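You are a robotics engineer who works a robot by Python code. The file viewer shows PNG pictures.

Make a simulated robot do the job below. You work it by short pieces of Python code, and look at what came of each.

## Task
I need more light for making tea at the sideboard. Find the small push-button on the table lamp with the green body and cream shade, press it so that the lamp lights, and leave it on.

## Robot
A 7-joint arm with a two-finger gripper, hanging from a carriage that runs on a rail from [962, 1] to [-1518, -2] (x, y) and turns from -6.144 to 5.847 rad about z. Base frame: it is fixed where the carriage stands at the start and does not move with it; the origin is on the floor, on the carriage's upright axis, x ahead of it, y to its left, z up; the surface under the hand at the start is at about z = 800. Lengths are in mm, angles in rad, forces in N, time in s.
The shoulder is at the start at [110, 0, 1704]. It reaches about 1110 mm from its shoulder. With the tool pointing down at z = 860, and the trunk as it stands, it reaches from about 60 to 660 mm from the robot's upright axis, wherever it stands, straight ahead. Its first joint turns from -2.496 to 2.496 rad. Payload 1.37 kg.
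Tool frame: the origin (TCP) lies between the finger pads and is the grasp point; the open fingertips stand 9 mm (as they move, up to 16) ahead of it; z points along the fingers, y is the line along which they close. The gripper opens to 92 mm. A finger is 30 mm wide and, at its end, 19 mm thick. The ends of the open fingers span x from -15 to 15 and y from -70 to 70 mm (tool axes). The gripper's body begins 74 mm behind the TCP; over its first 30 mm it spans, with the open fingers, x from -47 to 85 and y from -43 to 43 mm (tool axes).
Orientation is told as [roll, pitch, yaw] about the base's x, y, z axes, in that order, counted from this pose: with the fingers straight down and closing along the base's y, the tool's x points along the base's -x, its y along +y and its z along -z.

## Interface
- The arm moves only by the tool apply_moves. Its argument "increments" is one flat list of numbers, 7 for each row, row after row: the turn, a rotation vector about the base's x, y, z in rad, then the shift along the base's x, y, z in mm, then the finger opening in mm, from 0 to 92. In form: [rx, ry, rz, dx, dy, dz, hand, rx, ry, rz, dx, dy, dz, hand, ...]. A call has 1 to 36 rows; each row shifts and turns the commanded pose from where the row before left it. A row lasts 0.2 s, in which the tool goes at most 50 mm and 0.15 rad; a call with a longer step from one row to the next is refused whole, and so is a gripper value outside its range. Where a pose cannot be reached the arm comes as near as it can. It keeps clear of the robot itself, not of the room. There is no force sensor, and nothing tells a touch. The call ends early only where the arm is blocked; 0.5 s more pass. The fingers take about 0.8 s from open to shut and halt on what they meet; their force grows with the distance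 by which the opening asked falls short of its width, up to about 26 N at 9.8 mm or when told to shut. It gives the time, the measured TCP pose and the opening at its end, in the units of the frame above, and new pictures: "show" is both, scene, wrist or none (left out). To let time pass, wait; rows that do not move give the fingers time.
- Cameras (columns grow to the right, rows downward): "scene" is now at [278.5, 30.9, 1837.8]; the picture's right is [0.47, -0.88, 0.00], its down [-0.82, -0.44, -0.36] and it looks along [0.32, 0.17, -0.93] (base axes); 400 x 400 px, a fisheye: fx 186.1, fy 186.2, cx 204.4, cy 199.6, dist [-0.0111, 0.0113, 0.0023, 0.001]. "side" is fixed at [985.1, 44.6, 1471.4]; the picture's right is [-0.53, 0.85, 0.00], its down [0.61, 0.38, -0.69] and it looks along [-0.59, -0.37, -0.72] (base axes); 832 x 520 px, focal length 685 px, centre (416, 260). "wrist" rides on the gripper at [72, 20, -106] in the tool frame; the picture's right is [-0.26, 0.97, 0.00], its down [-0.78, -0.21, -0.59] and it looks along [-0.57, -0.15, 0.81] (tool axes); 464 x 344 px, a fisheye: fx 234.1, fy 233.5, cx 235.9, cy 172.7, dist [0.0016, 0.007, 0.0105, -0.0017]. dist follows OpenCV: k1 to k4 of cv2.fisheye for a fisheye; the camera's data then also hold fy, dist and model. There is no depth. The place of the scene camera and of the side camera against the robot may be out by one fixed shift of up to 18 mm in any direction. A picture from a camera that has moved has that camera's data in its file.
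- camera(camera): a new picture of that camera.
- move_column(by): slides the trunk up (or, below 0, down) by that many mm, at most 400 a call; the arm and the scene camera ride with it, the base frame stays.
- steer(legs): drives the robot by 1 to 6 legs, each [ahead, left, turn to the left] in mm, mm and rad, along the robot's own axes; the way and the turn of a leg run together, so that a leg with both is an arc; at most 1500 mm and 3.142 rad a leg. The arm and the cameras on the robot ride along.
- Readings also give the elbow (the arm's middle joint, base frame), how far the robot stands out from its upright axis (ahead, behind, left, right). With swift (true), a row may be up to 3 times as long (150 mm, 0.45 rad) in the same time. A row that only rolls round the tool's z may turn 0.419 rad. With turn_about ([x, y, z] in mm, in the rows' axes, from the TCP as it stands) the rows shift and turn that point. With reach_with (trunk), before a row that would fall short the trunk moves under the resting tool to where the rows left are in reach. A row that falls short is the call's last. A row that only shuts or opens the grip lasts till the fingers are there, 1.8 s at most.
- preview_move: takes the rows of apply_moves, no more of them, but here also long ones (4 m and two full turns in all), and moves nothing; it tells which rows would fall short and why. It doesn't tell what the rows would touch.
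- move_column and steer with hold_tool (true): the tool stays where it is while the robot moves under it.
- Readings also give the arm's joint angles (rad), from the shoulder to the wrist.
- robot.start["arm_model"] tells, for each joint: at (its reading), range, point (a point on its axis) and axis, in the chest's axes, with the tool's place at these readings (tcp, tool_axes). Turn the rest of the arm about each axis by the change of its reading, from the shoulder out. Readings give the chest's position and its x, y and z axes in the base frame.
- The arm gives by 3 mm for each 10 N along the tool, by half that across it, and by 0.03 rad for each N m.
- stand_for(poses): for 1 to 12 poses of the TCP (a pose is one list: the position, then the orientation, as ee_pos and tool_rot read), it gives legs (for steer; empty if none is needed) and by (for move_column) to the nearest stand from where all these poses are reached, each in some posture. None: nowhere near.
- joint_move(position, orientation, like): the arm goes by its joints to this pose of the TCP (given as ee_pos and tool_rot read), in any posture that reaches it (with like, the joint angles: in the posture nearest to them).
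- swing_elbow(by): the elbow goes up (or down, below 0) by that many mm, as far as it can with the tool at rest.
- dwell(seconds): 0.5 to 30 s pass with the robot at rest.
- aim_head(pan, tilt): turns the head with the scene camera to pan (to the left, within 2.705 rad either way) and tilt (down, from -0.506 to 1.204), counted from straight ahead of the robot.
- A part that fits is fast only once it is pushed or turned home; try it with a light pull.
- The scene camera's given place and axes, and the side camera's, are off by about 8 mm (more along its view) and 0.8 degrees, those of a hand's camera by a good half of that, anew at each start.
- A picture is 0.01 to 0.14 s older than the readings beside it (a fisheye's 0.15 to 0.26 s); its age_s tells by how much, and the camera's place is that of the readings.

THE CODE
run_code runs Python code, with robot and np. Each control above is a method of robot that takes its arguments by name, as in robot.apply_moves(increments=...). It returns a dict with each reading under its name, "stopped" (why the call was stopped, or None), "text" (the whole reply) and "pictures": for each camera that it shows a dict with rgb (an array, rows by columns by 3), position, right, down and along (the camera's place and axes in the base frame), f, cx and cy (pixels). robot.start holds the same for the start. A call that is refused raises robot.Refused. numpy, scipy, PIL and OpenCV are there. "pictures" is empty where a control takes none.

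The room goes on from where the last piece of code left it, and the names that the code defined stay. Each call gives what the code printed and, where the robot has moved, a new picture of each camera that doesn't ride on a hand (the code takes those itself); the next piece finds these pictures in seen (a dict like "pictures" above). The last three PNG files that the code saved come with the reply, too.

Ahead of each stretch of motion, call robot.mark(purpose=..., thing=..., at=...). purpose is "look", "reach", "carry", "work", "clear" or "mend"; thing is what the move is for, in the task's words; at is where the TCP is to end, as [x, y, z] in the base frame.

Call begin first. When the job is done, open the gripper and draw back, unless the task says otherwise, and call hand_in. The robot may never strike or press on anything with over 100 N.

Request:
begin()

```text
The code runs in /workdir/runs/start0.
clock: 0.0
ee_pos: [377.4, -421.9, 1056.6]
tool_rot: [0.0, 0.0, 0.0]
grip_width: 91.7
joint angles: [0.489, 0.096, 0.571, 0.374, 1.124, -0.607, -0.562]
elbow: [185.4, -298.0, 1318.6]
trunk travel left (down, up): [-536.0, 45.0]
robot x, y, heading: [-2.1, 0.1, -0.004]
stands out: [446.0, 140.0, 118.0, 492.0]
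chest position: [-0.6, -1.0, 1618.3]
chest axes: [[1.0, 0.0, 0.0], [0.0, 1.0, 0.0], [0.0, 0.0, 1.0]]
head pan, tilt: [0.487, 1.201]
at 0 s; pictures: scene, side
```

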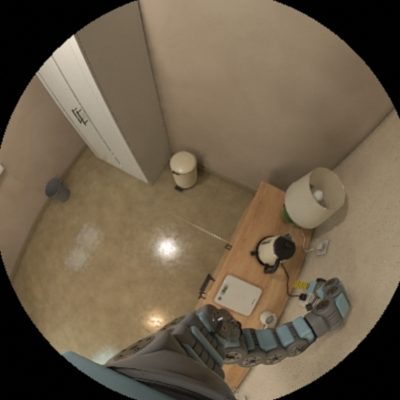

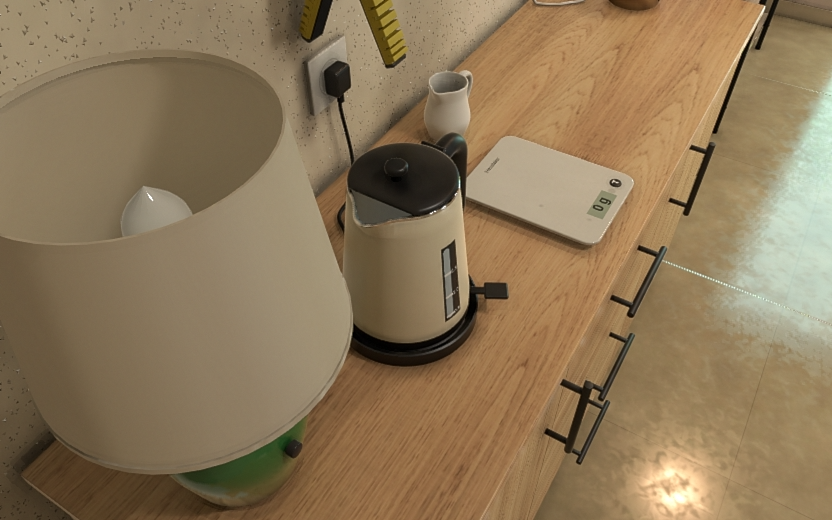

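```python
from PIL import Image
import cv2
st=robot.start
for k,v in st.items():
    if k not in('pictures',): print(k,v)
for k,p in st['pictures'].items():
    print(k,{a:b for a,b in p.items() if a!='rgb'})
w=robot.camera(camera='wrist')
print(w['text'])
pw0=w['pictures']['wrist']
print({a:b for a,b in pw0.items() if a!='rgb'})
def save(p,name,box=None,s=3):
    im=Image.fromarray(p['rgb'])
    if box: im=im.crop(box)
    im.resize((im.width*s,im.height*s),Image.BICUBIC).save(name)
save(st['pictures']['scene'],'scene0.png',(200,140,380,380),5)
save(st['pictures']['side'],'side0.png',(140,370,380,520),5)
save(pw0,'w0.png',None,2)
```

```text
stopped None
text clock: 0.0
ee_pos: [377.4, -421.9, 1056.6]
tool_rot: [0.0, 0.0, 0.0]
grip_width: 91.7
joint angles: [0.489, 0.096, 0.571, 0.374, 1.124, -0.607, -0.562]
elbow: [185.4, -298.0, 1318.6]
trunk travel left (down, up): [-536.0, 45.0]
robot x, y, heading: [-2.1, 0.1, -0.004]
stands out: [446.0, 140.0, 118.0, 492.0]
chest position: [-0.6, -1.0, 1618.3]
chest axes: [[1.0, 0.0, 0.0], [0.0, 1.0, 0.0], [0.0, 0.0, 1.0]]
head pan, tilt: [0.487, 1.201]
clock 0.0
ee_pos [377.4, -421.9, 1056.6]
tool_rot [0.0, 0.0, 0.0]
grip_width 91.7
joint angles [0.489, 0.096, 0.571, 0.374, 1.124, -0.607, -0.562]
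elbow [185.4, -298.0, 1318.6]
trunk travel left (down, up) [-536.0, 45.0]
robot x, y, heading [-2.1, 0.1, -0.004]
stands out [446.0, 140.0, 118.0, 492.0]
chest position [-0.6, -1.0, 1618.3]
chest axes [[1.0, 0.0, 0.0], [0.0, 1.0, 0.0], [0.0, 0.0, 1.0]]
head pan, tilt [0.487, 1.201]
arm_model {'at': [0.48869, 0.09547, 0.57142, 0.37298, 1.12312, -0.6079, -0.56287], 'range': [[-2.46091, 2.46091], [-0.41888, 0.64577], [-0.62832, 0.62832], [-0.29671, 0.64577], [-2.86234, 2.86234], [-0.68068, 0.68068], [-3.00197, 3.00197]], 'point': [[110.0, 0.0, 85.0], [127.2, -9.1, -134.8], [141.2, -58.3, -255.2], [184.9, -299.5, -302.0], [240.7, -334.8, -284.9], [377.6, -421.1, -349.3], [377.6, -421.1, -409.3]], 'axis': [[0.0, 0.0, -1.0], [-1.4085, -2.6488, 0.0], [-1.6939, 0.9007, -0.565], [-1.6871, -0.9827, 3.4911], [0.8189, -0.5165, 0.2503], [-1.6004, -2.5375, 0.0], [0.0001, -0.0001, -1.0]], 'slides': [False, False, False, False, False, False, False], 'tcp': [377.7, -421.1, -562.3], 'tool_axes': [[-1.0, -0.0002, -0.0001], [-0.0002, 1.0, -0.0001], [0.0001, -0.0001, -1.0]]}
scene {'position': array([ 278.5,   30.9, 1837.8]), 'right': array([ 0.4677, -0.8839,  0.    ]), 'down': array([-0.8238, -0.4359, -0.3624]), 'along': array([ 0.3203,  0.1695, -0.932 ]), 'f': 186.1, 'cx': 204.4, 'cy': 199.6, 'fy': 186.2, 'dist': array([-0.0111,  0.0113,  0.0023,  0.001 ]), 'model': 'fisheye', 'age_s': 0.204}
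wrist {'position': array([ 306.4, -401.7, 1163.3]), 'right': array([ 2.620e-01,  9.651e-01, -9.000e-04]), 'down': array([ 0.7798, -0.2111,  0.5895]), 'along': array([ 0.5686, -0.1552, -0.8078]), 'f': 234.1, 'cx': 235.9, 'cy': 172.7, 'fy': 233.5, 'dist': array([ 0.0016,  0.007 ,  0.0105, -0.0017]), 'model': 'fisheye', 'age_s': 0.25}
side {'position': array([ 985.1,   44.6, 1471.4]), 'right': array([-0.5257,  0.8506,  0.    ]), 'down': array([ 0.6119,  0.3782, -0.6946]), 'along': array([-0.5909, -0.3652, -0.7194]), 'f': 684.6, 'cx': 416.0, 'cy': 260.0, 'age_s': 0.037}
taken
{'position': array([ 306.4, -401.7, 1163.3]), 'right': array([ 2.620e-01,  9.651e-01, -9.000e-04]), 'down': array([ 0.7798, -0.2111,  0.5895]), 'along': array([ 0.5686, -0.1552, -0.8078]), 'f': 234.1, 'cx': 235.9, 'cy': 172.7, 'fy': 233.5, 'dist': array([ 0.0016,  0.007 ,  0.0105, -0.0017]), 'model': 'fisheye', 'age_s': 0.25}
at 0 s; pictures: scene0.png, side0.png, w0.png
```

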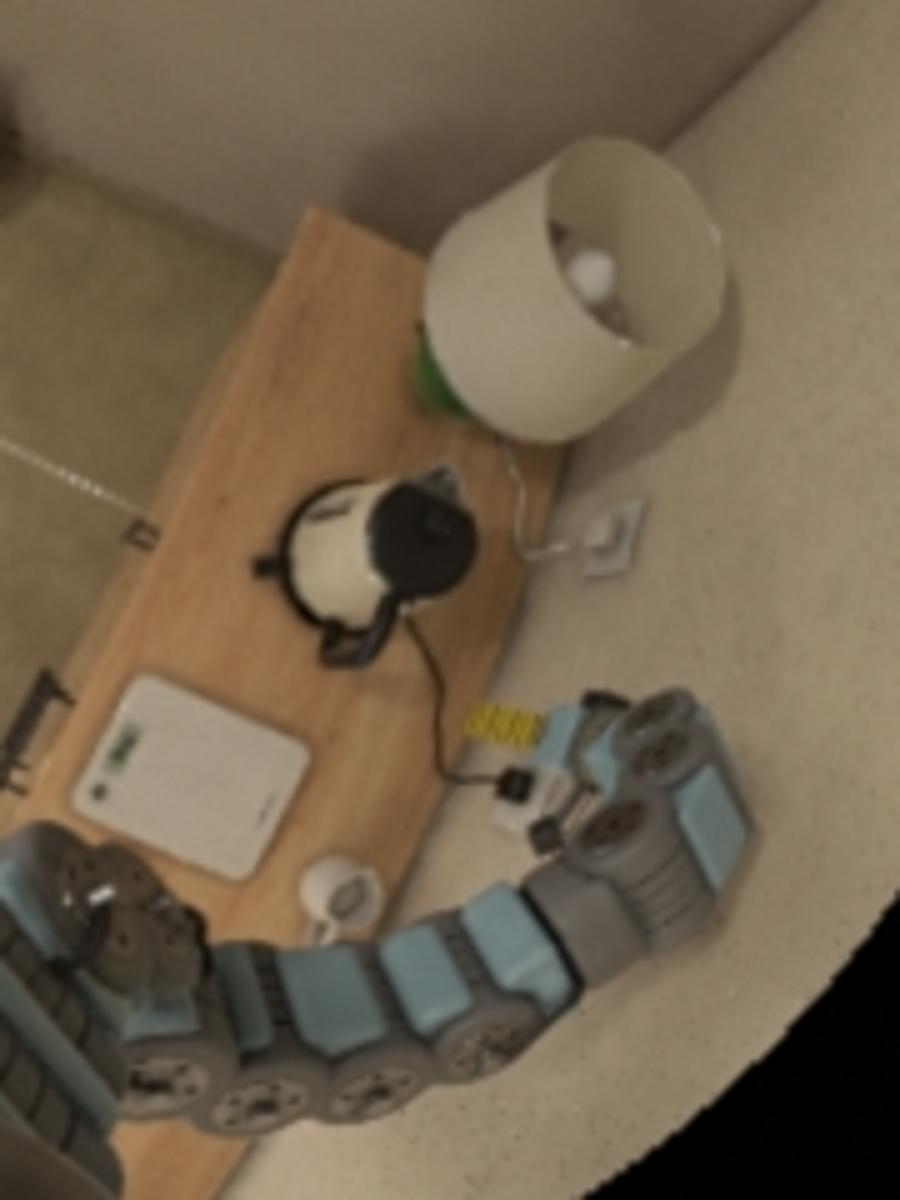

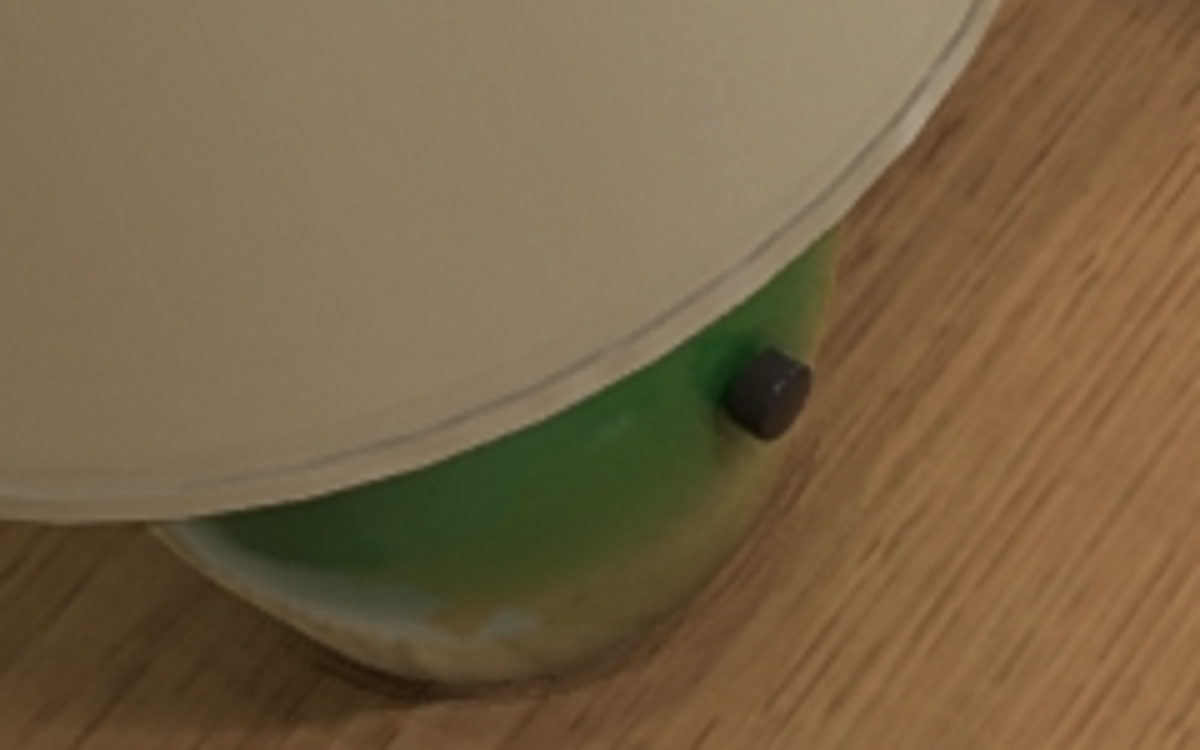

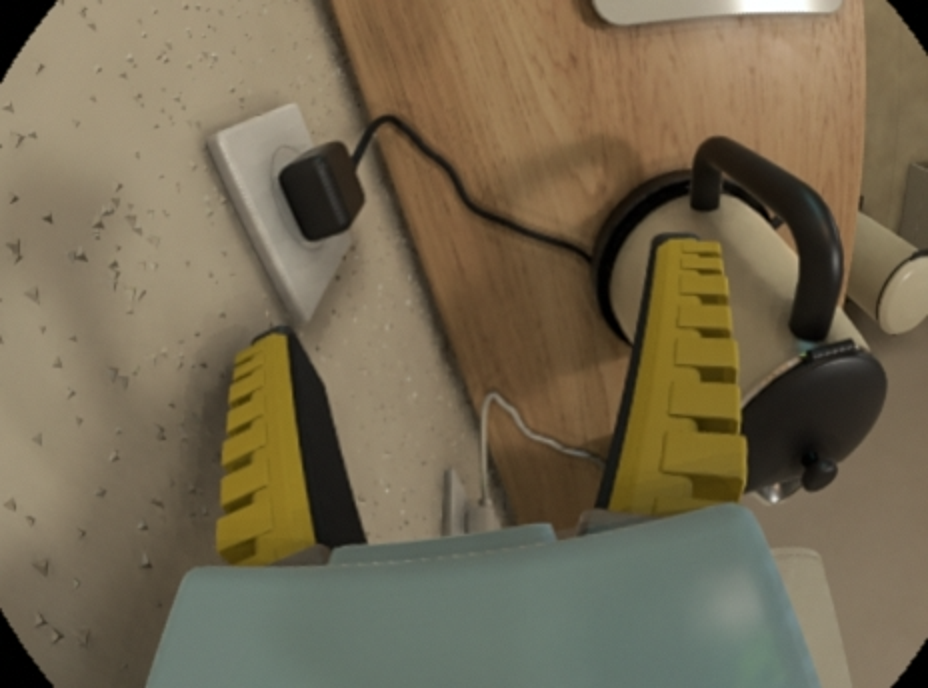

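```python
from scipy.optimize import least_squares
from scipy.spatial.transform import Rotation as Rot
def ray(p,u,v):
    f=p['f'];fy=p.get('fy',f)
    x=(u-p['cx'])/f;y=(v-p['cy'])/fy
    if p.get('model')=='fisheye':
        td=np.hypot(x,y);k=p['dist'];t=td
        for _ in range(20):
            t=td/(1+k[0]*t**2+k[1]*t**4+k[2]*t**6+k[3]*t**8)
        s=np.sin(t)/max(td,1e-9);d=np.array([x*s,y*s,np.cos(t)])
    else: d=np.array([x,y,1.])
    d=d[0]*np.array(p['right'])+d[1]*np.array(p['down'])+d[2]*np.array(p['along'])
    return np.array(p['position'],float),d/np.linalg.norm(d)
def proj(p,X):
    X=np.array(X,float)-p['position']
    x,y,z=X@np.array(p['right']),X@np.array(p['down']),X@np.array(p['along'])
    f=p['f'];fy=p.get('fy',f)
    if p.get('model')=='fisheye':
        r=np.hypot(x,y);t=np.arctan2(r,z);k=p['dist']
        td=t*(1+k[0]*t**2+k[1]*t**4+k[2]*t**6+k[3]*t**8)
        return np.stack([p['cx']+f*td*x/r,p['cy']+fy*td*y/r],-1)
    return np.stack([p['cx']+f*x/z,p['cy']+fy*y/z],-1)
def tri(*rs):
    A=np.zeros((3,3));b=np.zeros(3)
    for o,d in rs:
        M=np.eye(3)-np.outer(d,d);A+=M;b+=M@o
    X=np.linalg.solve(A,b)
    return X.round(1),[round(float(np.linalg.norm(np.cross(X-o,d))),1) for o,d in rs]
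def onz(r,z):
    o,d=r;return (o+d*(z-o[2])/d[2]).round(1)
sc0=st['pictures']['scene'];sd0=st['pictures']['side']
c=lambda u,v:(200+u/5-.4,140+v/5-.4)
print('bulb',tri(ray(sd0,146,187),ray(sc0,*c(602,262))))
print('knob',tri(ray(sd0,396,164),ray(sc0,*c(437,523)),ray(pw0,410,237)))
print('lever',tri(ray(sd0,497,290),ray(sc0,*c(265,568))))
print('button',tri(ray(sd0,296,449),ray(sc0,*c(420,330))))
print('plug',tri(ray(sd0,338,75),ray(sc0,*c(515,785)),ray(pw0,160,95)))
print('scale btn',tri(ray(sd0,615,182),ray(sc0,*c(100,792))))
for z in (790,800,810):
    print(z,'corner',onz(ray(sc0,*c(312,205)),z),'side back corner',onz(ray(sd0,22,475),z),'front edge',onz(ray(sd0,490,519),z),onz(ray(sd0,765,8),z))
    print('lamp foot',onz(ray(sd0,240,508),z),'kettle foot',onz(ray(sd0,410,366),z))
for z in (850,870,890,910,930): print(onz(ray(sd0,296,449),z),proj(sc0,onz(ray(sd0,296,449),z)))
save(sc0,'scene0.png',(270,185,310,235),18)
save(sd0,'side0.png',(270,425,320,475),18)
```

```text
bulb (array([ 780.9, -291.2, 1177.7]), [1.0, 1.0])
knob (array([ 532.2, -260.3, 1041.6]), [2.8, 3.2, 3.1])
lever (array([ 466. , -161.9,  849.9]), [0.9, 0.9])
button (array([ 778.6, -213.2,  900.7]), [1.0, 1.0])
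plug (array([ 344.4, -475.5,  981.8]), [0.7, 3.3, 2.9])
scale btn (array([ 172.4, -115.9,  831.7]), [0.4, 0.4])
790 corner [932.6 -49.2 790. ] side back corner [ 915.2 -490.3  790. ] front edge [696.3 -45.7 790. ] [-608.   -59.4  790. ]
lamp foot [ 820.8 -269.   790. ] kettle foot [ 580.1 -214.2  790. ]
800 corner [926.4 -48.5 800. ] side back corner [ 916.2 -482.4  800. ] front edge [700.6 -44.4 800. ] [-584.6  -57.9  800. ]
lamp foot [ 823.2 -264.4  800. ] kettle foot [ 586.  -210.4  800. ]
810 corner [920.1 -47.7 810. ] side back corner [ 917.2 -474.6  810. ] front edge [704.8 -43.1 810. ] [-561.2  -56.4  810. ]
lamp foot [ 825.7 -259.8  810. ] kettle foot [ 592.  -206.6  810. ]
[ 760.2 -234.9  850. ] [282.35961233 212.65299289]
[ 767.4 -225.9  870. ] [282.71565983 209.90349753]
[ 774.6 -216.9  890. ] [283.07034032 207.07092791]
[ 781.9 -207.9  910. ] [283.42801503 204.13806656]
[ 789.1 -198.9  930. ] [283.77756013 201.13192102]
at 0 s; pictures: scene0.png, side0.png
```

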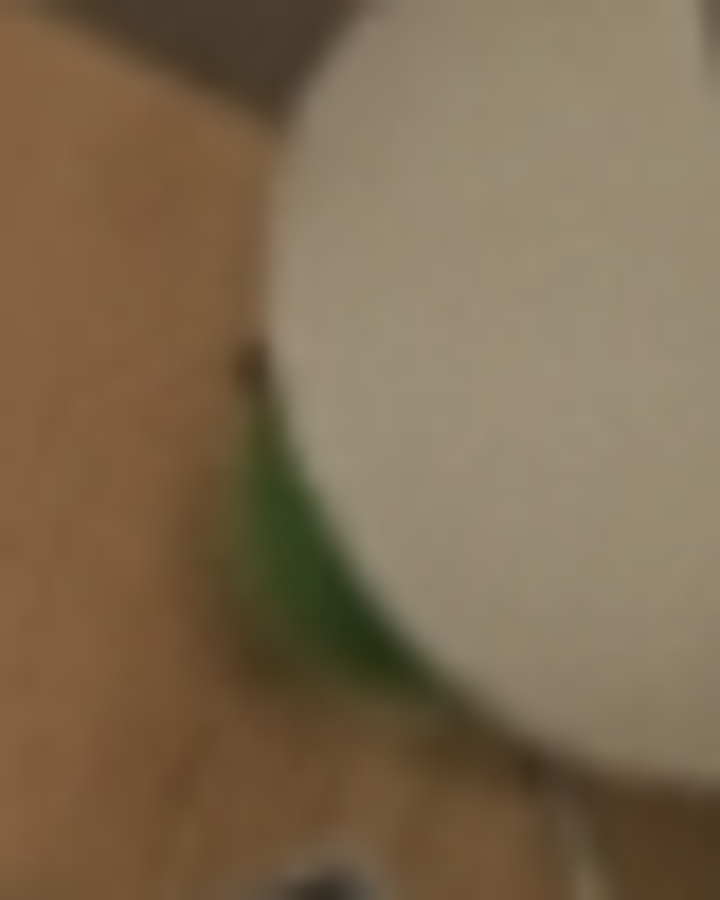

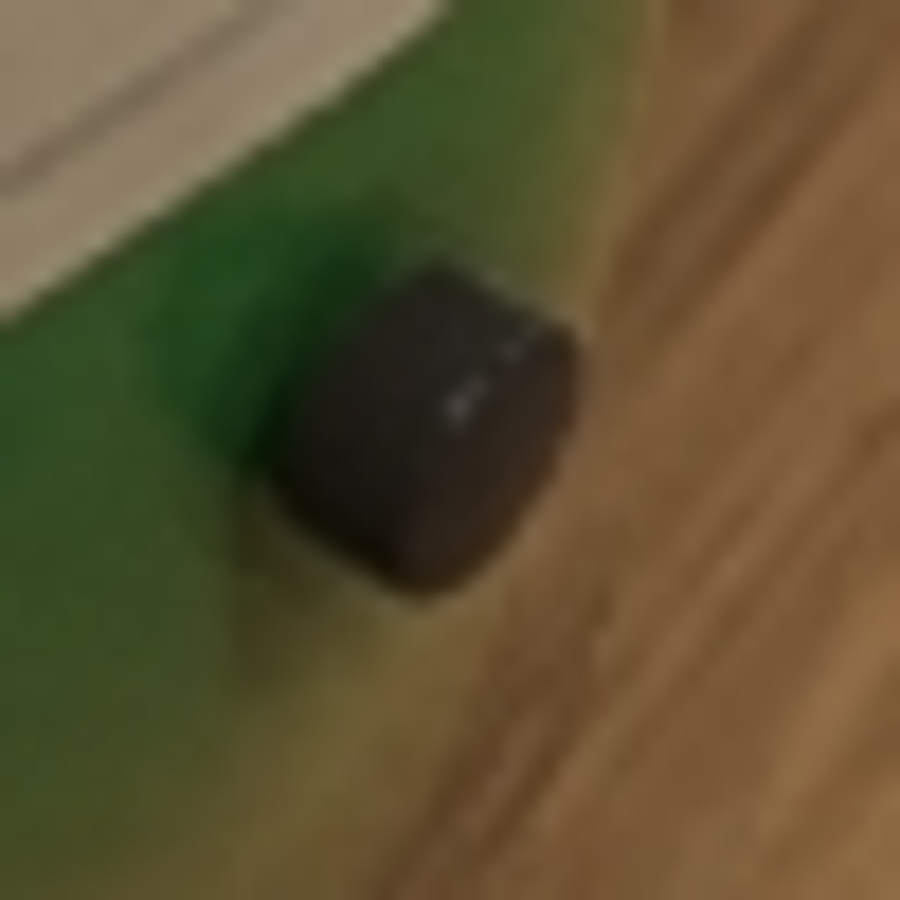

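```python
def fitcirc(obs,x0):
    def res(q):
        r=[]
        for p,(u,v) in obs:
            o,d=ray(p,u,v);X=o+d*(q[2]-o[2])/d[2]
            r.append(np.hypot(X[0]-q[0],X[1]-q[1])-q[3])
        return r
    s=least_squares(res,x0);return s.x.round(1),np.round(s.fun,1)
top=[(sd0,q) for q in [(0,97),(100,57),(180,49),(250,68),(284,115),(270,165),(215,205),(120,238),(50,243),(0,237)]]+[(sc0,c(*q)) for q in [(600,137),(670,160),(725,250),(710,320),(640,347),(580,300),(547,210)]]
bot=[(sd0,q) for q in [(55,437),(100,462),(160,473),(230,460),(300,418),(340,368),(353,325)]]+[(sc0,c(*q)) for q in [(428,270),(425,320),(450,385),(500,432),(550,443)]]
print(fitcirc(top,[780,-290,1250,110]));print(fitcirc(bot,[780,-290,1050,140]))
R0=np.diag([-1.,1,-1])
def Rtool(rpy): return Rot.from_euler('xyz',rpy).as_matrix()@R0
for roll in (-1.57,-1.4,-1.25,-1.1):
    poses=[[779,-120,915,roll,0,0],[779,-205,901,roll,0,0]]
    try:
        r=robot.stand_for(poses=poses);print(roll,r['text'])
    except Exception as e: print(e)
```

```text
(array([ 787.2, -296. , 1224.9,  100.6]), array([-8. , -5.2,  0.4,  2.3,  3.5,  6.1,  1.9, -1.3, -3.2, -3.1, -1.6,
        6.1,  9.1,  0.9,  1.8, -3.1, -6.5]))
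(array([ 781. , -295.3, 1028.3,  128.6]), array([-0.5, -1.3,  0.8,  1.5,  0.7,  0.8,  1.4, -1.5, -1.8, -1.4,  0.6,
        0.6]))
-1.57 legs: [[73.9, 0.1, 0.0]]
by: -400.0
-1.4 legs: [[73.9, 0.1, 0.0]]
by: -400.0
-1.25 legs: []
by: -500.0
-1.1 legs: []
by: -500.0
at 0 s; pictures: scene, side
```

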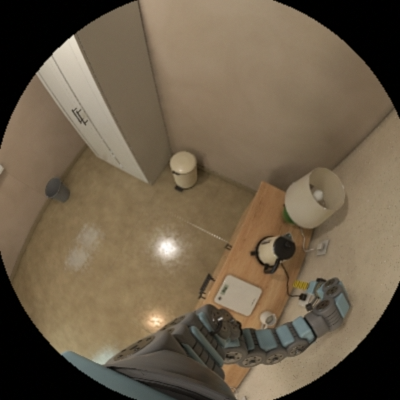

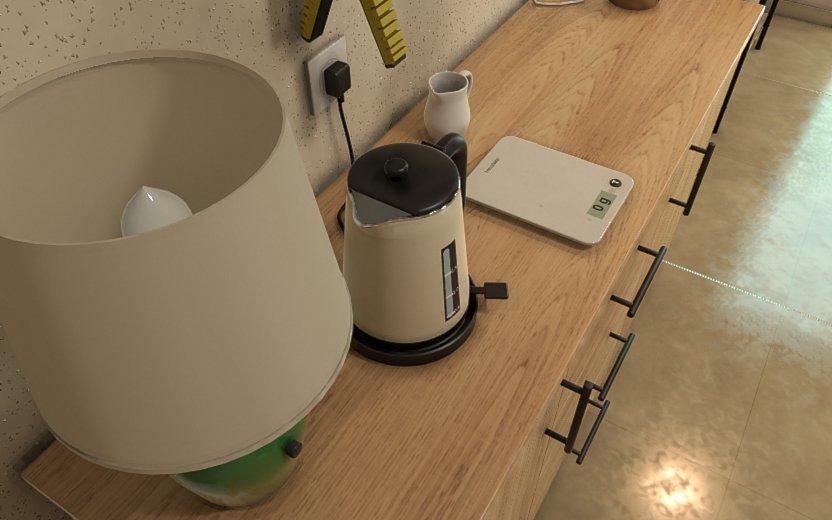

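```python
am=st['arm_model']
def fk(q,chest=np.array([-0.6,-1,1618.3]),h=0):
    T=np.eye(4);pts=[]
    for i in range(7):
        P=np.array(am['point'][i]);pts.append(T[:3,:3]@P+T[:3,3])
        R=Rot.from_rotvec(np.array(am['axis'][i])*(q[i]-am['at'][i])).as_matrix()
        M=np.eye(4);M[:3,:3]=R;M[:3,3]=P-R@P;T=T@M
    pts.append(T[:3,:3]@np.array(am['tcp'])+T[:3,3])
    Rh=Rot.from_euler('z',h).as_matrix()
    return np.array(pts)@Rh.T+chest,Rh@T[:3,:3]@np.array(am['tool_axes']).T
print(fk(st['joint angles'])[0].round())
for tgt,roll in [((379,-90,950),-1.3),((379,-205,901),-1.3),((279,-90,950),-1.3),((279,-205,901),-1.3),((479,-205,901),-1.3)]:
    d=np.array(tgt)-np.array(st['ee_pos'])
    r=robot.preview_move(increments=[roll,0,0,*d.tolist(),0])
    print(tgt,{k:v for k,v in r.items() if k!='pictures'})
```

```text
[[ 1.090e+02 -1.000e+00  1.703e+03]
 [ 1.270e+02 -1.000e+01  1.484e+03]
 [ 1.410e+02 -5.900e+01  1.363e+03]
 [ 1.850e+02 -3.010e+02  1.316e+03]
 [ 2.400e+02 -3.360e+02  1.334e+03]
 [ 3.780e+02 -4.220e+02  1.270e+03]
 [ 3.780e+02 -4.220e+02  1.210e+03]
 [ 3.790e+02 -4.220e+02  1.057e+03]]
(379, -90, 950) {'stopped': None, 'text': 'every row is in reach', 'every row is in reach': ''}
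(379, -205, 901) {'stopped': None, 'text': 'every row is in reach', 'every row is in reach': ''}
(279, -90, 950) {'stopped': None, 'text': 'would fall short: row 1 (row 1: joint 3, 6 at its end (1 is at the shoulder); short by 130.0 mm and 0.471 rad; another posture of the arm reaches the last pose; with reach_with the robot looks for a place from which the rows are in reach)', 'would fall short': 'row 1 (row 1: joint 3, 6 at its end (1 is at the shoulder); short by 130.0 mm and 0.471 rad; another posture of the arm reaches the last pose; with reach_with the robot looks for a place from which the rows are in reach)'}
(279, -205, 901) {'stopped': None, 'text': 'every row is in reach', 'every row is in reach': ''}
(479, -205, 901) {'stopped': None, 'text': 'every row is in reach', 'every row is in reach': ''}
at 0 s; pictures: scene, side
```

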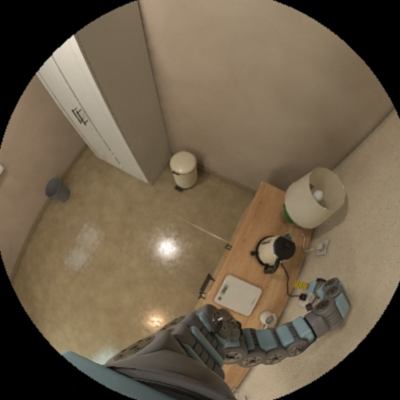

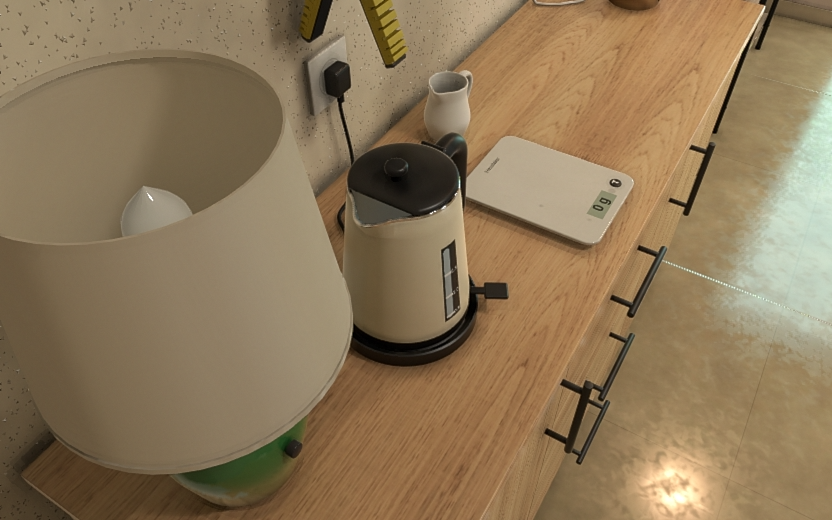

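```python
np.set_printoptions(suppress=True,linewidth=150)
rng=np.array(am['range'])
def ik(p,R,q0,chest=np.array([-0.6,-1,1618.3]),w=3):
    q0=np.clip(q0,rng[:,0]+1e-3,rng[:,1]-1e-3)
    sc=np.linalg.norm(am['axis'],axis=1)
    def res(q):
        P,Rq=fk(q,chest)
        return np.r_[P[-1]-p,300*Rot.from_matrix(Rq@R.T).as_rotvec(),w*(q-q0)*sc]
    s=least_squares(res,q0,bounds=(rng[:,0],rng[:,1]));return s.x,np.linalg.norm(s.fun[:6])
p0=np.array(st['ee_pos'])
for X in (379,429,479):
    q=np.array(st['joint angles']);roll=-1.3
    path=[(p0+(np.array([X,-95,935])-p0)*t,roll*t) for t in np.linspace(0,1,13)]+[(np.array([X,-150,916]),roll),(np.array([X,-205,901]),roll)]
    print(X)
    for i,(p,ro) in enumerate(path):
        q,e=ik(p,Rtool([ro,0,0]),q)
        if i%3==0 or i>12: print(p.round(),q.round(2),round(e,1),fk(q)[0][[2,3,5]].round().tolist())
```

```text
379
[ 377. -422. 1057.] [ 0.49  0.1   0.57  0.37  1.12 -0.61 -0.56] 0.0 [[141.0, -59.0, 1363.0], [184.0, -301.0, 1317.0], [377.0, -422.0, 1270.0]]
[ 378. -340. 1026.] [ 0.4  -0.01  0.63  0.54  0.97 -0.59  0.11] 0.0 [[111.0, -42.0, 1358.0], [154.0, -278.0, 1291.0], [378.0, -272.0, 1228.0]]
[ 378. -258.  996.] [-0.01 -0.11  0.61  0.59  0.59 -0.67  0.64] 0.0 [[88.0, -38.0, 1365.0], [192.0, -236.0, 1254.0], [378.0, -130.0, 1165.0]]
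[ 379. -177.  965.] [-0.91 -0.2   0.63  0.47  0.79 -0.68  1.26] 15.9 [[107.0, -64.0, 1380.0], [311.0, -129.0, 1251.0], [382.0, -3.0, 1069.0]]
[379. -95. 935.] [-1.82 -0.19  0.49  0.27  0.98 -0.68  1.3 ] 0.1 [[157.0, -40.0, 1379.0], [316.0, 47.0, 1207.0], [379.0, 110.0, 992.0]]
[ 379 -150  916] [-1.8  -0.2   0.43  0.25  0.87 -0.64  1.25] 0.0 [[157.0, -44.0, 1381.0], [307.0, 22.0, 1192.0], [379.0, 55.0, 973.0]]
[ 379 -205  901] [-1.68 -0.18  0.36  0.21  0.6  -0.59  1.15] 0.2 [[151.0, -42.0, 1376.0], [287.0, 4.0, 1172.0], [379.0, 0.0, 958.0]]
429
[ 377. -422. 1057.] [ 0.49  0.1   0.57  0.37  1.12 -0.61 -0.56] 0.0 [[141.0, -59.0, 1363.0], [184.0, -301.0, 1317.0], [377.0, -422.0, 1270.0]]
[ 390. -340. 1026.] [ 0.36 -0.    0.63  0.53  0.97 -0.59  0.11] 0.0 [[114.0, -42.0, 1358.0], [166.0, -277.0, 1292.0], [390.0, -272.0, 1228.0]]
[ 403. -258.  996.] [-0.07 -0.1   0.61  0.57  0.6  -0.66  0.62] 0.0 [[95.0, -39.0, 1363.0], [214.0, -230.0, 1256.0], [403.0, -130.0, 1165.0]]
[ 416. -177.  965.] [-0.88 -0.17  0.63  0.46  0.74 -0.68  1.13] 5.6 [[111.0, -57.0, 1374.0], [318.0, -122.0, 1252.0], [418.0, -2.0, 1080.0]]
[429. -95. 935.] [-1.43 -0.07  0.37  0.23  0.23 -0.67  0.98] 0.5 [[145.0, -14.0, 1361.0], [299.0, 61.0, 1180.0], [429.0, 110.0, 992.0]]
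[ 429 -150  916] [-1.05 -0.02  0.22  0.21 -0.32 -0.61  0.9 ] 1.8 [[147.0, -9.0, 1358.0], [286.0, 50.0, 1159.0], [428.0, 55.0, 975.0]]
[ 429 -205  901] [-0.79 -0.01  0.16  0.19 -0.59 -0.56  0.88] 10.9 [[147.0, -15.0, 1358.0], [283.0, 29.0, 1153.0], [422.0, -1.0, 969.0]]
479
[ 377. -422. 1057.] [ 0.49  0.1   0.57  0.37  1.12 -0.61 -0.56] 0.0 [[141.0, -59.0, 1363.0], [184.0, -301.0, 1317.0], [377.0, -422.0, 1270.0]]
[ 403. -340. 1026.] [ 0.32  0.    0.63  0.52  0.97 -0.59  0.1 ] 0.0 [[117.0, -42.0, 1358.0], [179.0, -275.0, 1293.0], [403.0, -272.0, 1228.0]]
[ 428. -258.  996.] [-0.13 -0.09  0.61  0.54  0.61 -0.65  0.59] 0.0 [[102.0, -39.0, 1362.0], [235.0, -222.0, 1258.0], [428.0, -130.0, 1165.0]]
[ 454. -177.  965.] [-0.86 -0.14  0.59  0.43  0.61 -0.68  0.97] 0.0 [[116.0, -49.0, 1369.0], [322.0, -111.0, 1242.0], [454.0, -0.0, 1085.0]]
[479. -95. 935.] [-0.89  0.05  0.14  0.19 -0.6  -0.62  0.82] 16.2 [[162.0, 6.0, 1359.0], [310.0, 94.0, 1179.0], [467.0, 107.0, 1008.0]]
[ 479 -150  916] [-0.78  0.04  0.13  0.18 -0.67 -0.58  0.82] 23.8 [[159.0, -4.0, 1359.0], [309.0, 64.0, 1171.0], [462.0, 52.0, 997.0]]
[ 479 -205  901] [-0.66  0.03  0.13  0.18 -0.73 -0.54  0.81] 33.2 [[155.0, -12.0, 1358.0], [307.0, 35.0, 1166.0], [456.0, -2.0, 991.0]]
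at 0 s; pictures: none, as the robot has not moved
```

```python
def rows_to(p_from,rpy_from,p_to,rpy_to,g,step=40,astep=0.12,n=None):
    d=np.array(p_to,float)-np.array(p_from,float)
    rv=Rot.from_matrix(Rtool(rpy_to)@Rtool(rpy_from).T).as_rotvec()
    if n is None: n=int(max(1,np.ceil(np.linalg.norm(d)/step),np.ceil(np.linalg.norm(rv)/astep)))
    return [[*(rv/n),*(d/n),g] for _ in range(n)]
flat=lambda R:[float(x) for r in R for x in r]
for roll in (-1.3,-1.4,-1.5):
  for X in (380,420,460,500):
    o=[roll,0,0]
    a=[X,-115,901+90*np.cos(roll)];b=[X,-205,901]
    R=rows_to(p0,[0,0,0],a,o,0)+rows_to(a,o,b,o,0)
    print(roll,X,len(R),robot.preview_move(increments=flat(R))['text'][:260])
```

```text
-1.3 380 14 every row is in reach
-1.3 420 14 every row is in reach
-1.3 460 14 every row is in reach
-1.3 500 14 every row is in reach
-1.4 380 15 every row is in reach
-1.4 420 15 every row is in reach
-1.4 460 15 every row is in reach
-1.4 500 15 would fall short: row 12 (row 12: the arm can't take that pose from this posture; short by 10.0 mm and 0.035 rad; the last pose is in reach with the trunk moved by -50.0 mm; with reach_with the robot looks for a place from which the rows are in reach)
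-1.5 380 16 every row is in reach
-1.5 420 16 would fall short: row 13 (row 13: the arm can't take that pose from this posture; short by 5.0 mm and 0.017 rad; another posture of the arm reaches the last pose; with reach_with the robot looks for a place from which the rows are in reach)
-1.5 460 16 would fall short: row 13 (row 13: the arm can't take that pose from this posture; short by 16.0 mm and 0.07 rad; the last pose is in reach with the trunk moved by -50.0 mm; with reach_with the robot looks for a place from which the rows are in reach)
-1.5 500 16 would fall short: row 13 (row 13: the arm can't take that pose from this posture; short by 28.0 mm and 0.122 rad; the last pose is in reach with the trunk moved by -100.0 mm; with reach_with the robot looks for a place from which the rows are in reach)
at 0 s; pictures: scene, side
```

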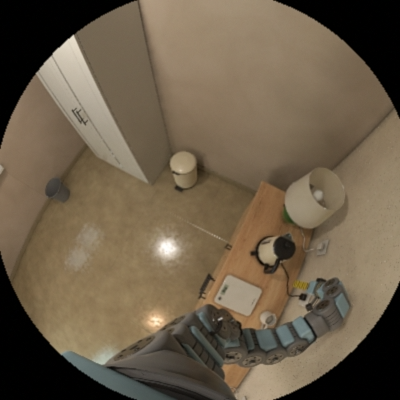

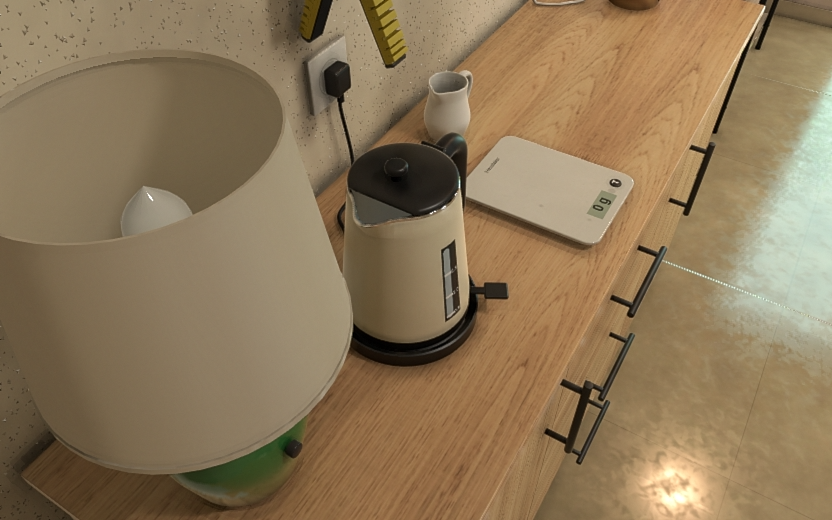

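```python
print('handle top root',tri(ray(pw0,405,165),ray(sc0,*c(392,598))))
print('handle low corner',tri(ray(pw0,357,76),ray(sc0,*c(345,658))))
print('handle top bend',tri(ray(pw0,410,112),ray(sc0,*c(375,645)),ray(sd0,455,138)))
print('jug',tri(ray(sd0,449,82),ray(sc0,*c(350,900))))
def smooth_path(wps,n):
    from scipy.interpolate import CubicSpline
    W=np.array(wps,float);s=np.r_[0,np.cumsum(np.linalg.norm(np.diff(W[:,:3],axis=0),axis=1))]
    return CubicSpline(s,W,bc_type='natural')(np.linspace(0,s[-1],n+1))
P=smooth_path([[*p0,0],[350,-310,1075,-0.4],[350,-185,1040,-0.9],[380,-100,925,-1.4]],14)
R1=[[d[3],0,0,*d[:3],max(0,92-(i+1)*12)] for i,d in enumerate(np.diff(P,axis=0))]
print(P.round(2));print(robot.preview_move(increments=flat(R1))['text'])
```

```text
handle top root (array([ 463. , -260.8,  995.3]), [1.6, 1.6])
handle low corner (array([ 400. , -272. ,  895.1]), [8.0, 8.0])
handle top bend (array([ 407.7, -261.9,  996.6]), [7.4, 8.9, 3.2])
jug (array([ 178.1, -394.5,  910.5]), [0.7, 0.7])
[[ 377.4  -421.9  1056.6     0.  ]
 [ 369.57 -395.63 1063.06   -0.09]
 [ 362.2  -369.12 1068.77   -0.19]
 [ 355.74 -342.16 1072.98   -0.28]
 [ 350.66 -314.51 1074.94   -0.38]
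 [ 347.35 -286.06 1073.97   -0.49]
 [ 345.83 -257.47 1069.78   -0.6 ]
 [ 345.98 -229.68 1062.23   -0.71]
 [ 347.67 -203.66 1051.22   -0.82]
 [ 350.76 -180.37 1036.62   -0.92]
 [ 355.1  -160.28 1018.55   -1.02]
 [ 360.45 -142.87  997.64   -1.12]
 [ 366.55 -127.47  974.61   -1.22]
 [ 373.15 -113.4   950.16   -1.31]
 [ 380.   -100.    925.     -1.4 ]]
would fall short: row 5, 6, 7, 8 (row 5: joint 3, 4 at its end (1 is at the shoulder); short by 17.0 mm and 0.07 rad; another posture of the arm reaches the last pose; with reach_with the robot looks for a place from which the rows are in reach)
at 0 s; pictures: scene, side
```

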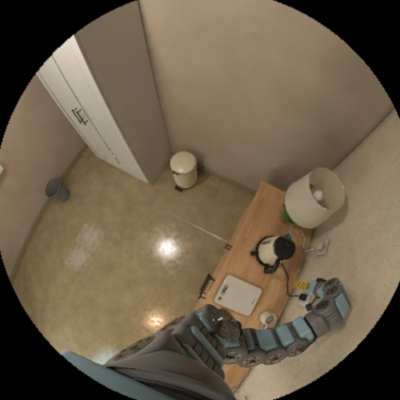

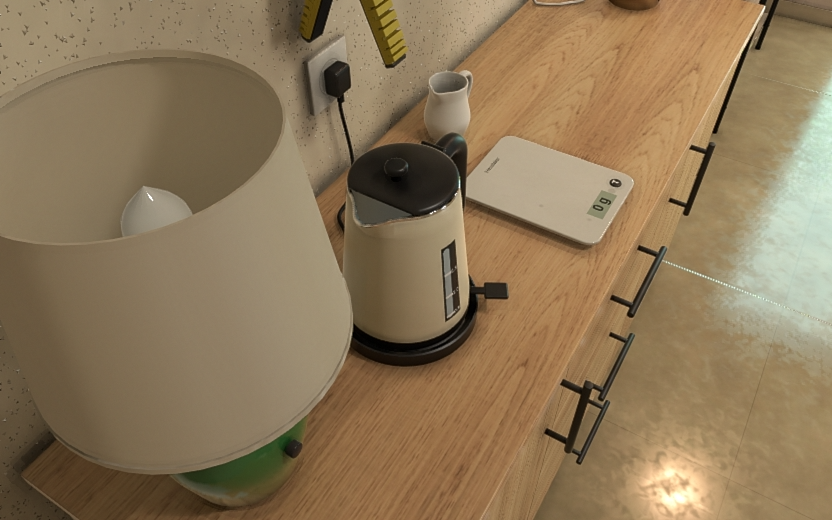

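```python
def mk(wps,n=14):
    P=smooth_path(wps,n)
    return P,[[d[3],0,0,*d[:3],max(0,92-(i+1)*12)] for i,d in enumerate(np.diff(P,axis=0))]
for X,z1,z2,r1,r2 in [(370,1060,1030,-.4,-.9),(370,1060,1030,-.5,-1.0),(350,1050,1010,-.4,-.9),(350,1050,1010,-.3,-.75),(330,1035,985,-.4,-.9),(330,1035,985,-.3,-.8),(380,1065,1040,-.3,-.7),(380,1065,1040,-.55,-1.1)]:
    P,R1=mk([[*p0,0],[X,-310,z1,r1],[X,-190,z2,r2],[380,-100,925,-1.4]])
    print(X,z1,z2,r1,r2,robot.preview_move(increments=flat(R1))['text'][:130])
```

```text
370 1060 1030 -0.4 -0.9 would fall short: row 8, 9, 10, 11, 12, 13, 14 (row 8: joint 3, 4, 6 at its end (1 is at the shoulder); short by 26.0 mm and 0.105
370 1060 1030 -0.5 -1.0 would fall short: row 7, 8, 9, 10, 11, 12, 13, 14 (row 7: joint 3, 4, 6 at its end (1 is at the shoulder); short by 15.0 mm and 0.
350 1050 1010 -0.4 -0.9 every row is in reach
350 1050 1010 -0.3 -0.75 would fall short: row 7, 10, 11, 12, 13, 14 (row 7: joint 3, 4 at its end (1 is at the shoulder); short by 16.0 mm and 0.052 rad; 
330 1035 985 -0.4 -0.9 every row is in reach
330 1035 985 -0.3 -0.8 every row is in reach
380 1065 1040 -0.3 -0.7 would fall short: row 7, 9, 10, 11, 12, 13, 14 (row 7: joint 3, 4, 6 at its end (1 is at the shoulder); short by 10.0 mm and 0.035
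380 1065 1040 -0.55 -1.1 would fall short: row 6, 7, 8, 9, 10, 11, 12 (row 6: joint 3, 4, 6 at its end (1 is at the shoulder); short by 7.0 mm and 0.035 ra
at 0 s; pictures: scene, side
```

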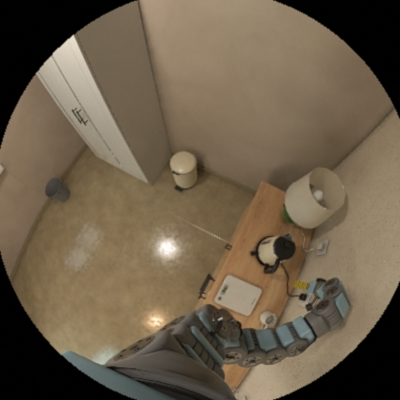

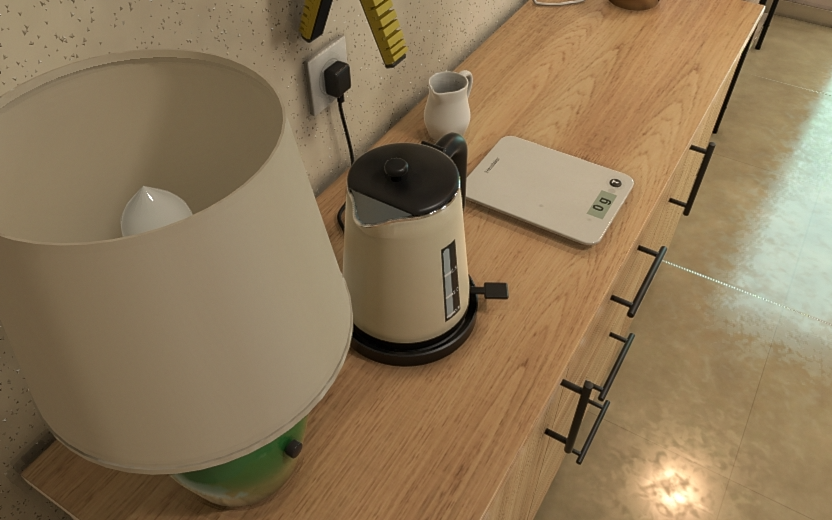

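```python
P,R1=mk([[*p0,0],[332,-310,1036,-.4],[332,-190,986,-.9],[380,-100,922,-1.4]])
pv=robot.preview_move(increments=flat(R1))['text'];print(pv)
if pv.startswith('every'):
    robot.mark(purpose='reach',thing='push-button on the table lamp',at=[380,-100,922])
    r=robot.apply_moves(increments=flat(R1),show='wrist');print(r['text'])
    pw1=r['pictures']['wrist'];save(pw1,'w1.png',None,2)
```

```text
every row is in reach
clock: 7.2
ee_pos: [380.2, -100.4, 922.5]
tool_rot: [-1.402, -0.004, 0.005]
grip_width: 0.0
joint angles: [-0.07, 0.033, -0.215, 0.178, -1.684, -0.609, 0.771]
elbow: [217.7, 131.0, 1122.7]
joints allow a turn about the tool's z of: [2.269, -3.84]
trunk travel left (down, up): [-536.0, 45.0]
robot x, y, heading: [-2.1, 0.1, -0.004]
stands out: [448.0, 140.0, 236.0, 116.0]
chest position: [-0.7, -1.0, 1618.6]
chest axes: [[1.0, 0.0, -0.0001], [0.0, 1.0, 0.0], [0.0001, 0.0, 1.0]]
head pan, tilt: [0.487, 1.201]
at 7 s; pictures: scene, side, w1.png
```

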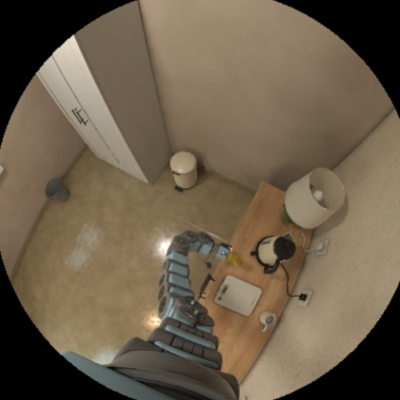

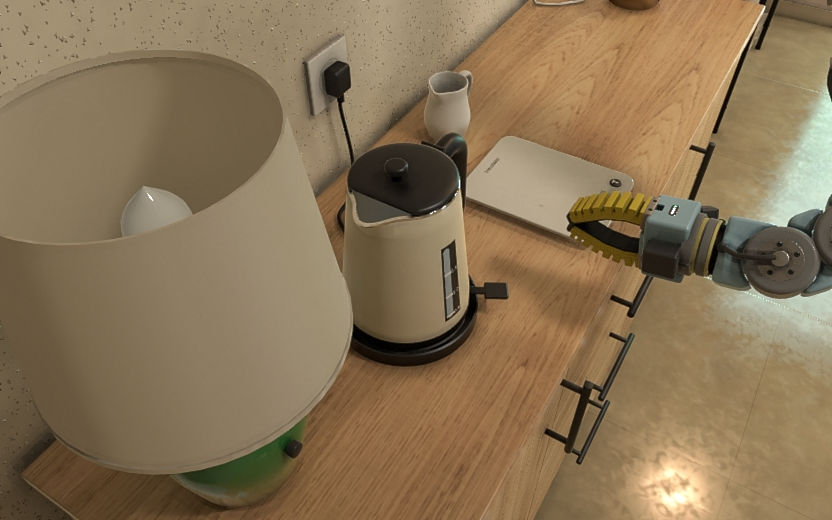

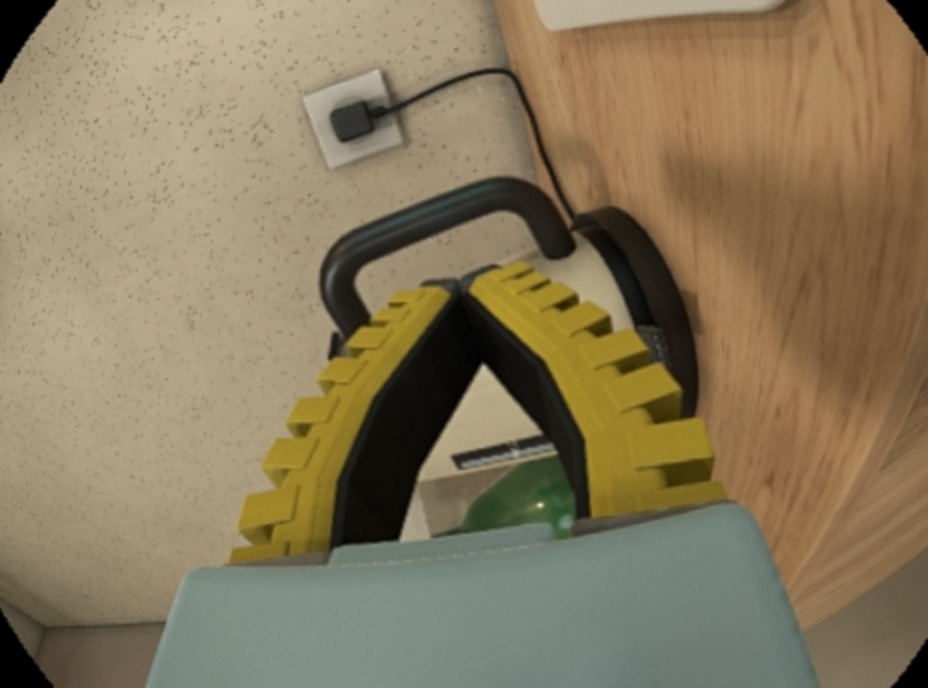

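```python
sd1=seen['side'];sc1=seen['scene'];r1=r
robot.mark(purpose='reach',thing='push-button on the table lamp',at=[779,-100,922])
r=robot.steer(legs=[[398,0,0]]);print(r['text']);r2=r
pw2=robot.camera(camera='wrist')['pictures']['wrist'];save(pw2,'w2.png',None,3)
```

```text
clock: 9.8
ee_pos: [777.4, -98.3, 922.9]
tool_rot: [-1.398, -0.002, 0.003]
grip_width: 0.0
joint angles: [-0.068, 0.033, -0.215, 0.178, -1.681, -0.607, 0.766]
elbow: [611.3, 129.1, 1122.4]
trunk travel left (down, up): [-536.0, 45.0]
robot x, y, heading: [397.3, -1.9, 0.004]
stands out: [448.0, 140.0, 236.0, 117.0]
chest position: [398.1, -0.1, 1619.4]
chest axes: [[1.0, 0.0026, -0.0001], [-0.0026, 1.0, 0.0], [0.0001, 0.0, 1.0]]
head pan, tilt: [0.487, 1.201]
at 10 s; pictures: scene, side, w2.png
```

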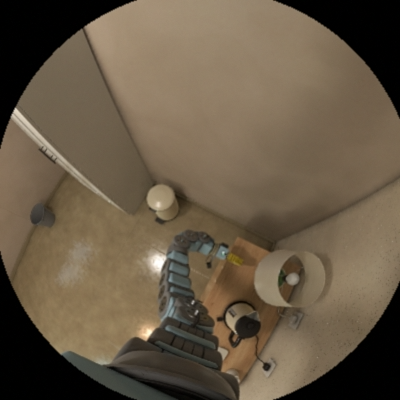

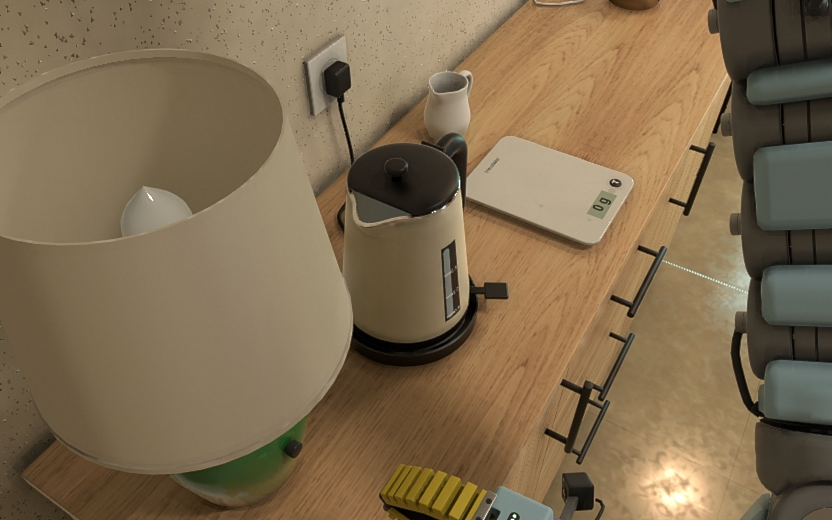

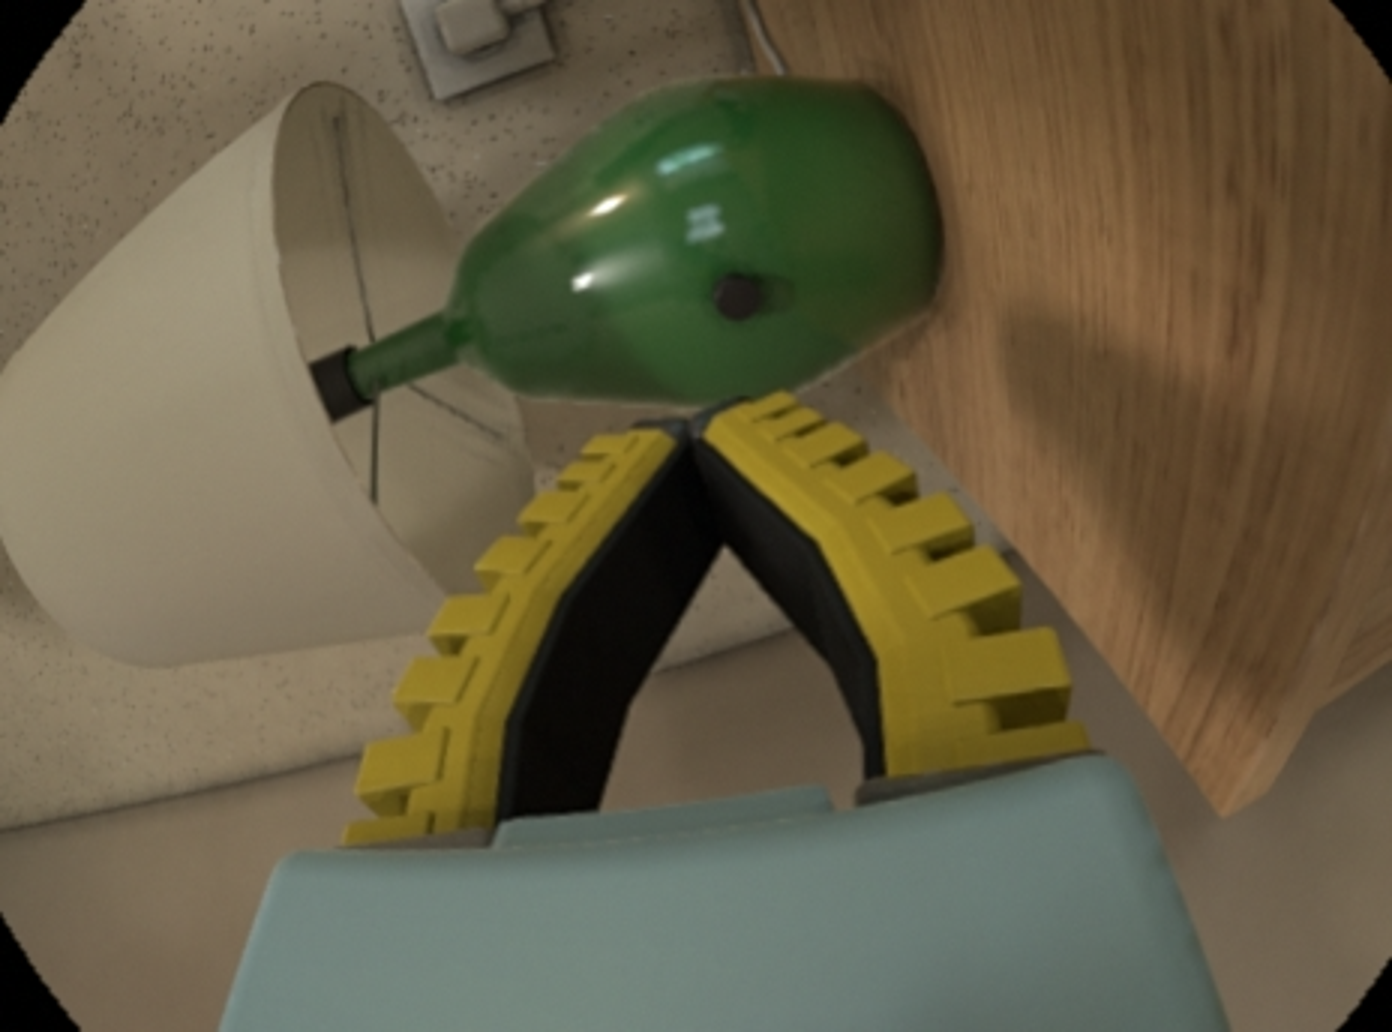

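```python
sd2=seen['side'];sc2=seen['scene']
print({a:b for a,b in pw2.items() if a!='rgb'})
bw=(739/3-.33,297/3-.33)
print(tri(ray(pw2,*bw),ray(sd2,270+495/18-.5,425+462/18-.5)))
def tool2base(r,x): return np.array(r['ee_pos'])+Rtool(r['tool_rot'])@np.array(x,float)
def draw(p,pts,name,box,s):
    im=np.array(Image.fromarray(p['rgb']).crop(box).resize(((box[2]-box[0])*s,(box[3]-box[1])*s),Image.BICUBIC))
    for X in pts:
        u,v=proj(p,X);cv2.circle(im,(int((u+.5-box[0])*s),int((v+.5-box[1])*s)),4,(255,0,0),-1)
    Image.fromarray(im).save(name)
tips=[[x,y,16] for x in(-15,15) for y in (-10,0,10)]+[[0,0,0]]
draw(pw2,[tool2base(r2,t) for t in tips],'a.png',(185,75,285,175),9)
draw(sd2,[tool2base(r2,t) for t in tips],'b.png',(350,440,470,520),9)
draw(sd1,[tool2base(r1,t) for t in tips],'c.png',(540,175,660,275),9)
```

```text
{'position': array([706.2,   8.2, 921.1]), 'right': array([ 0.261 ,  0.1672, -0.9508]), 'down': array([0.7781, 0.5465, 0.3098]), 'along': array([ 0.5714, -0.8206,  0.0125]), 'f': 234.1, 'cx': 235.9, 'cy': 172.7, 'fy': 233.5, 'dist': array([ 0.0016,  0.007 ,  0.0105, -0.0017]), 'model': 'fisheye', 'age_s': 0.245}
(array([ 777.7, -213.3,  892.6]), [1.7, 1.7])
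at 10 s; pictures: a.png, b.png, c.png
```

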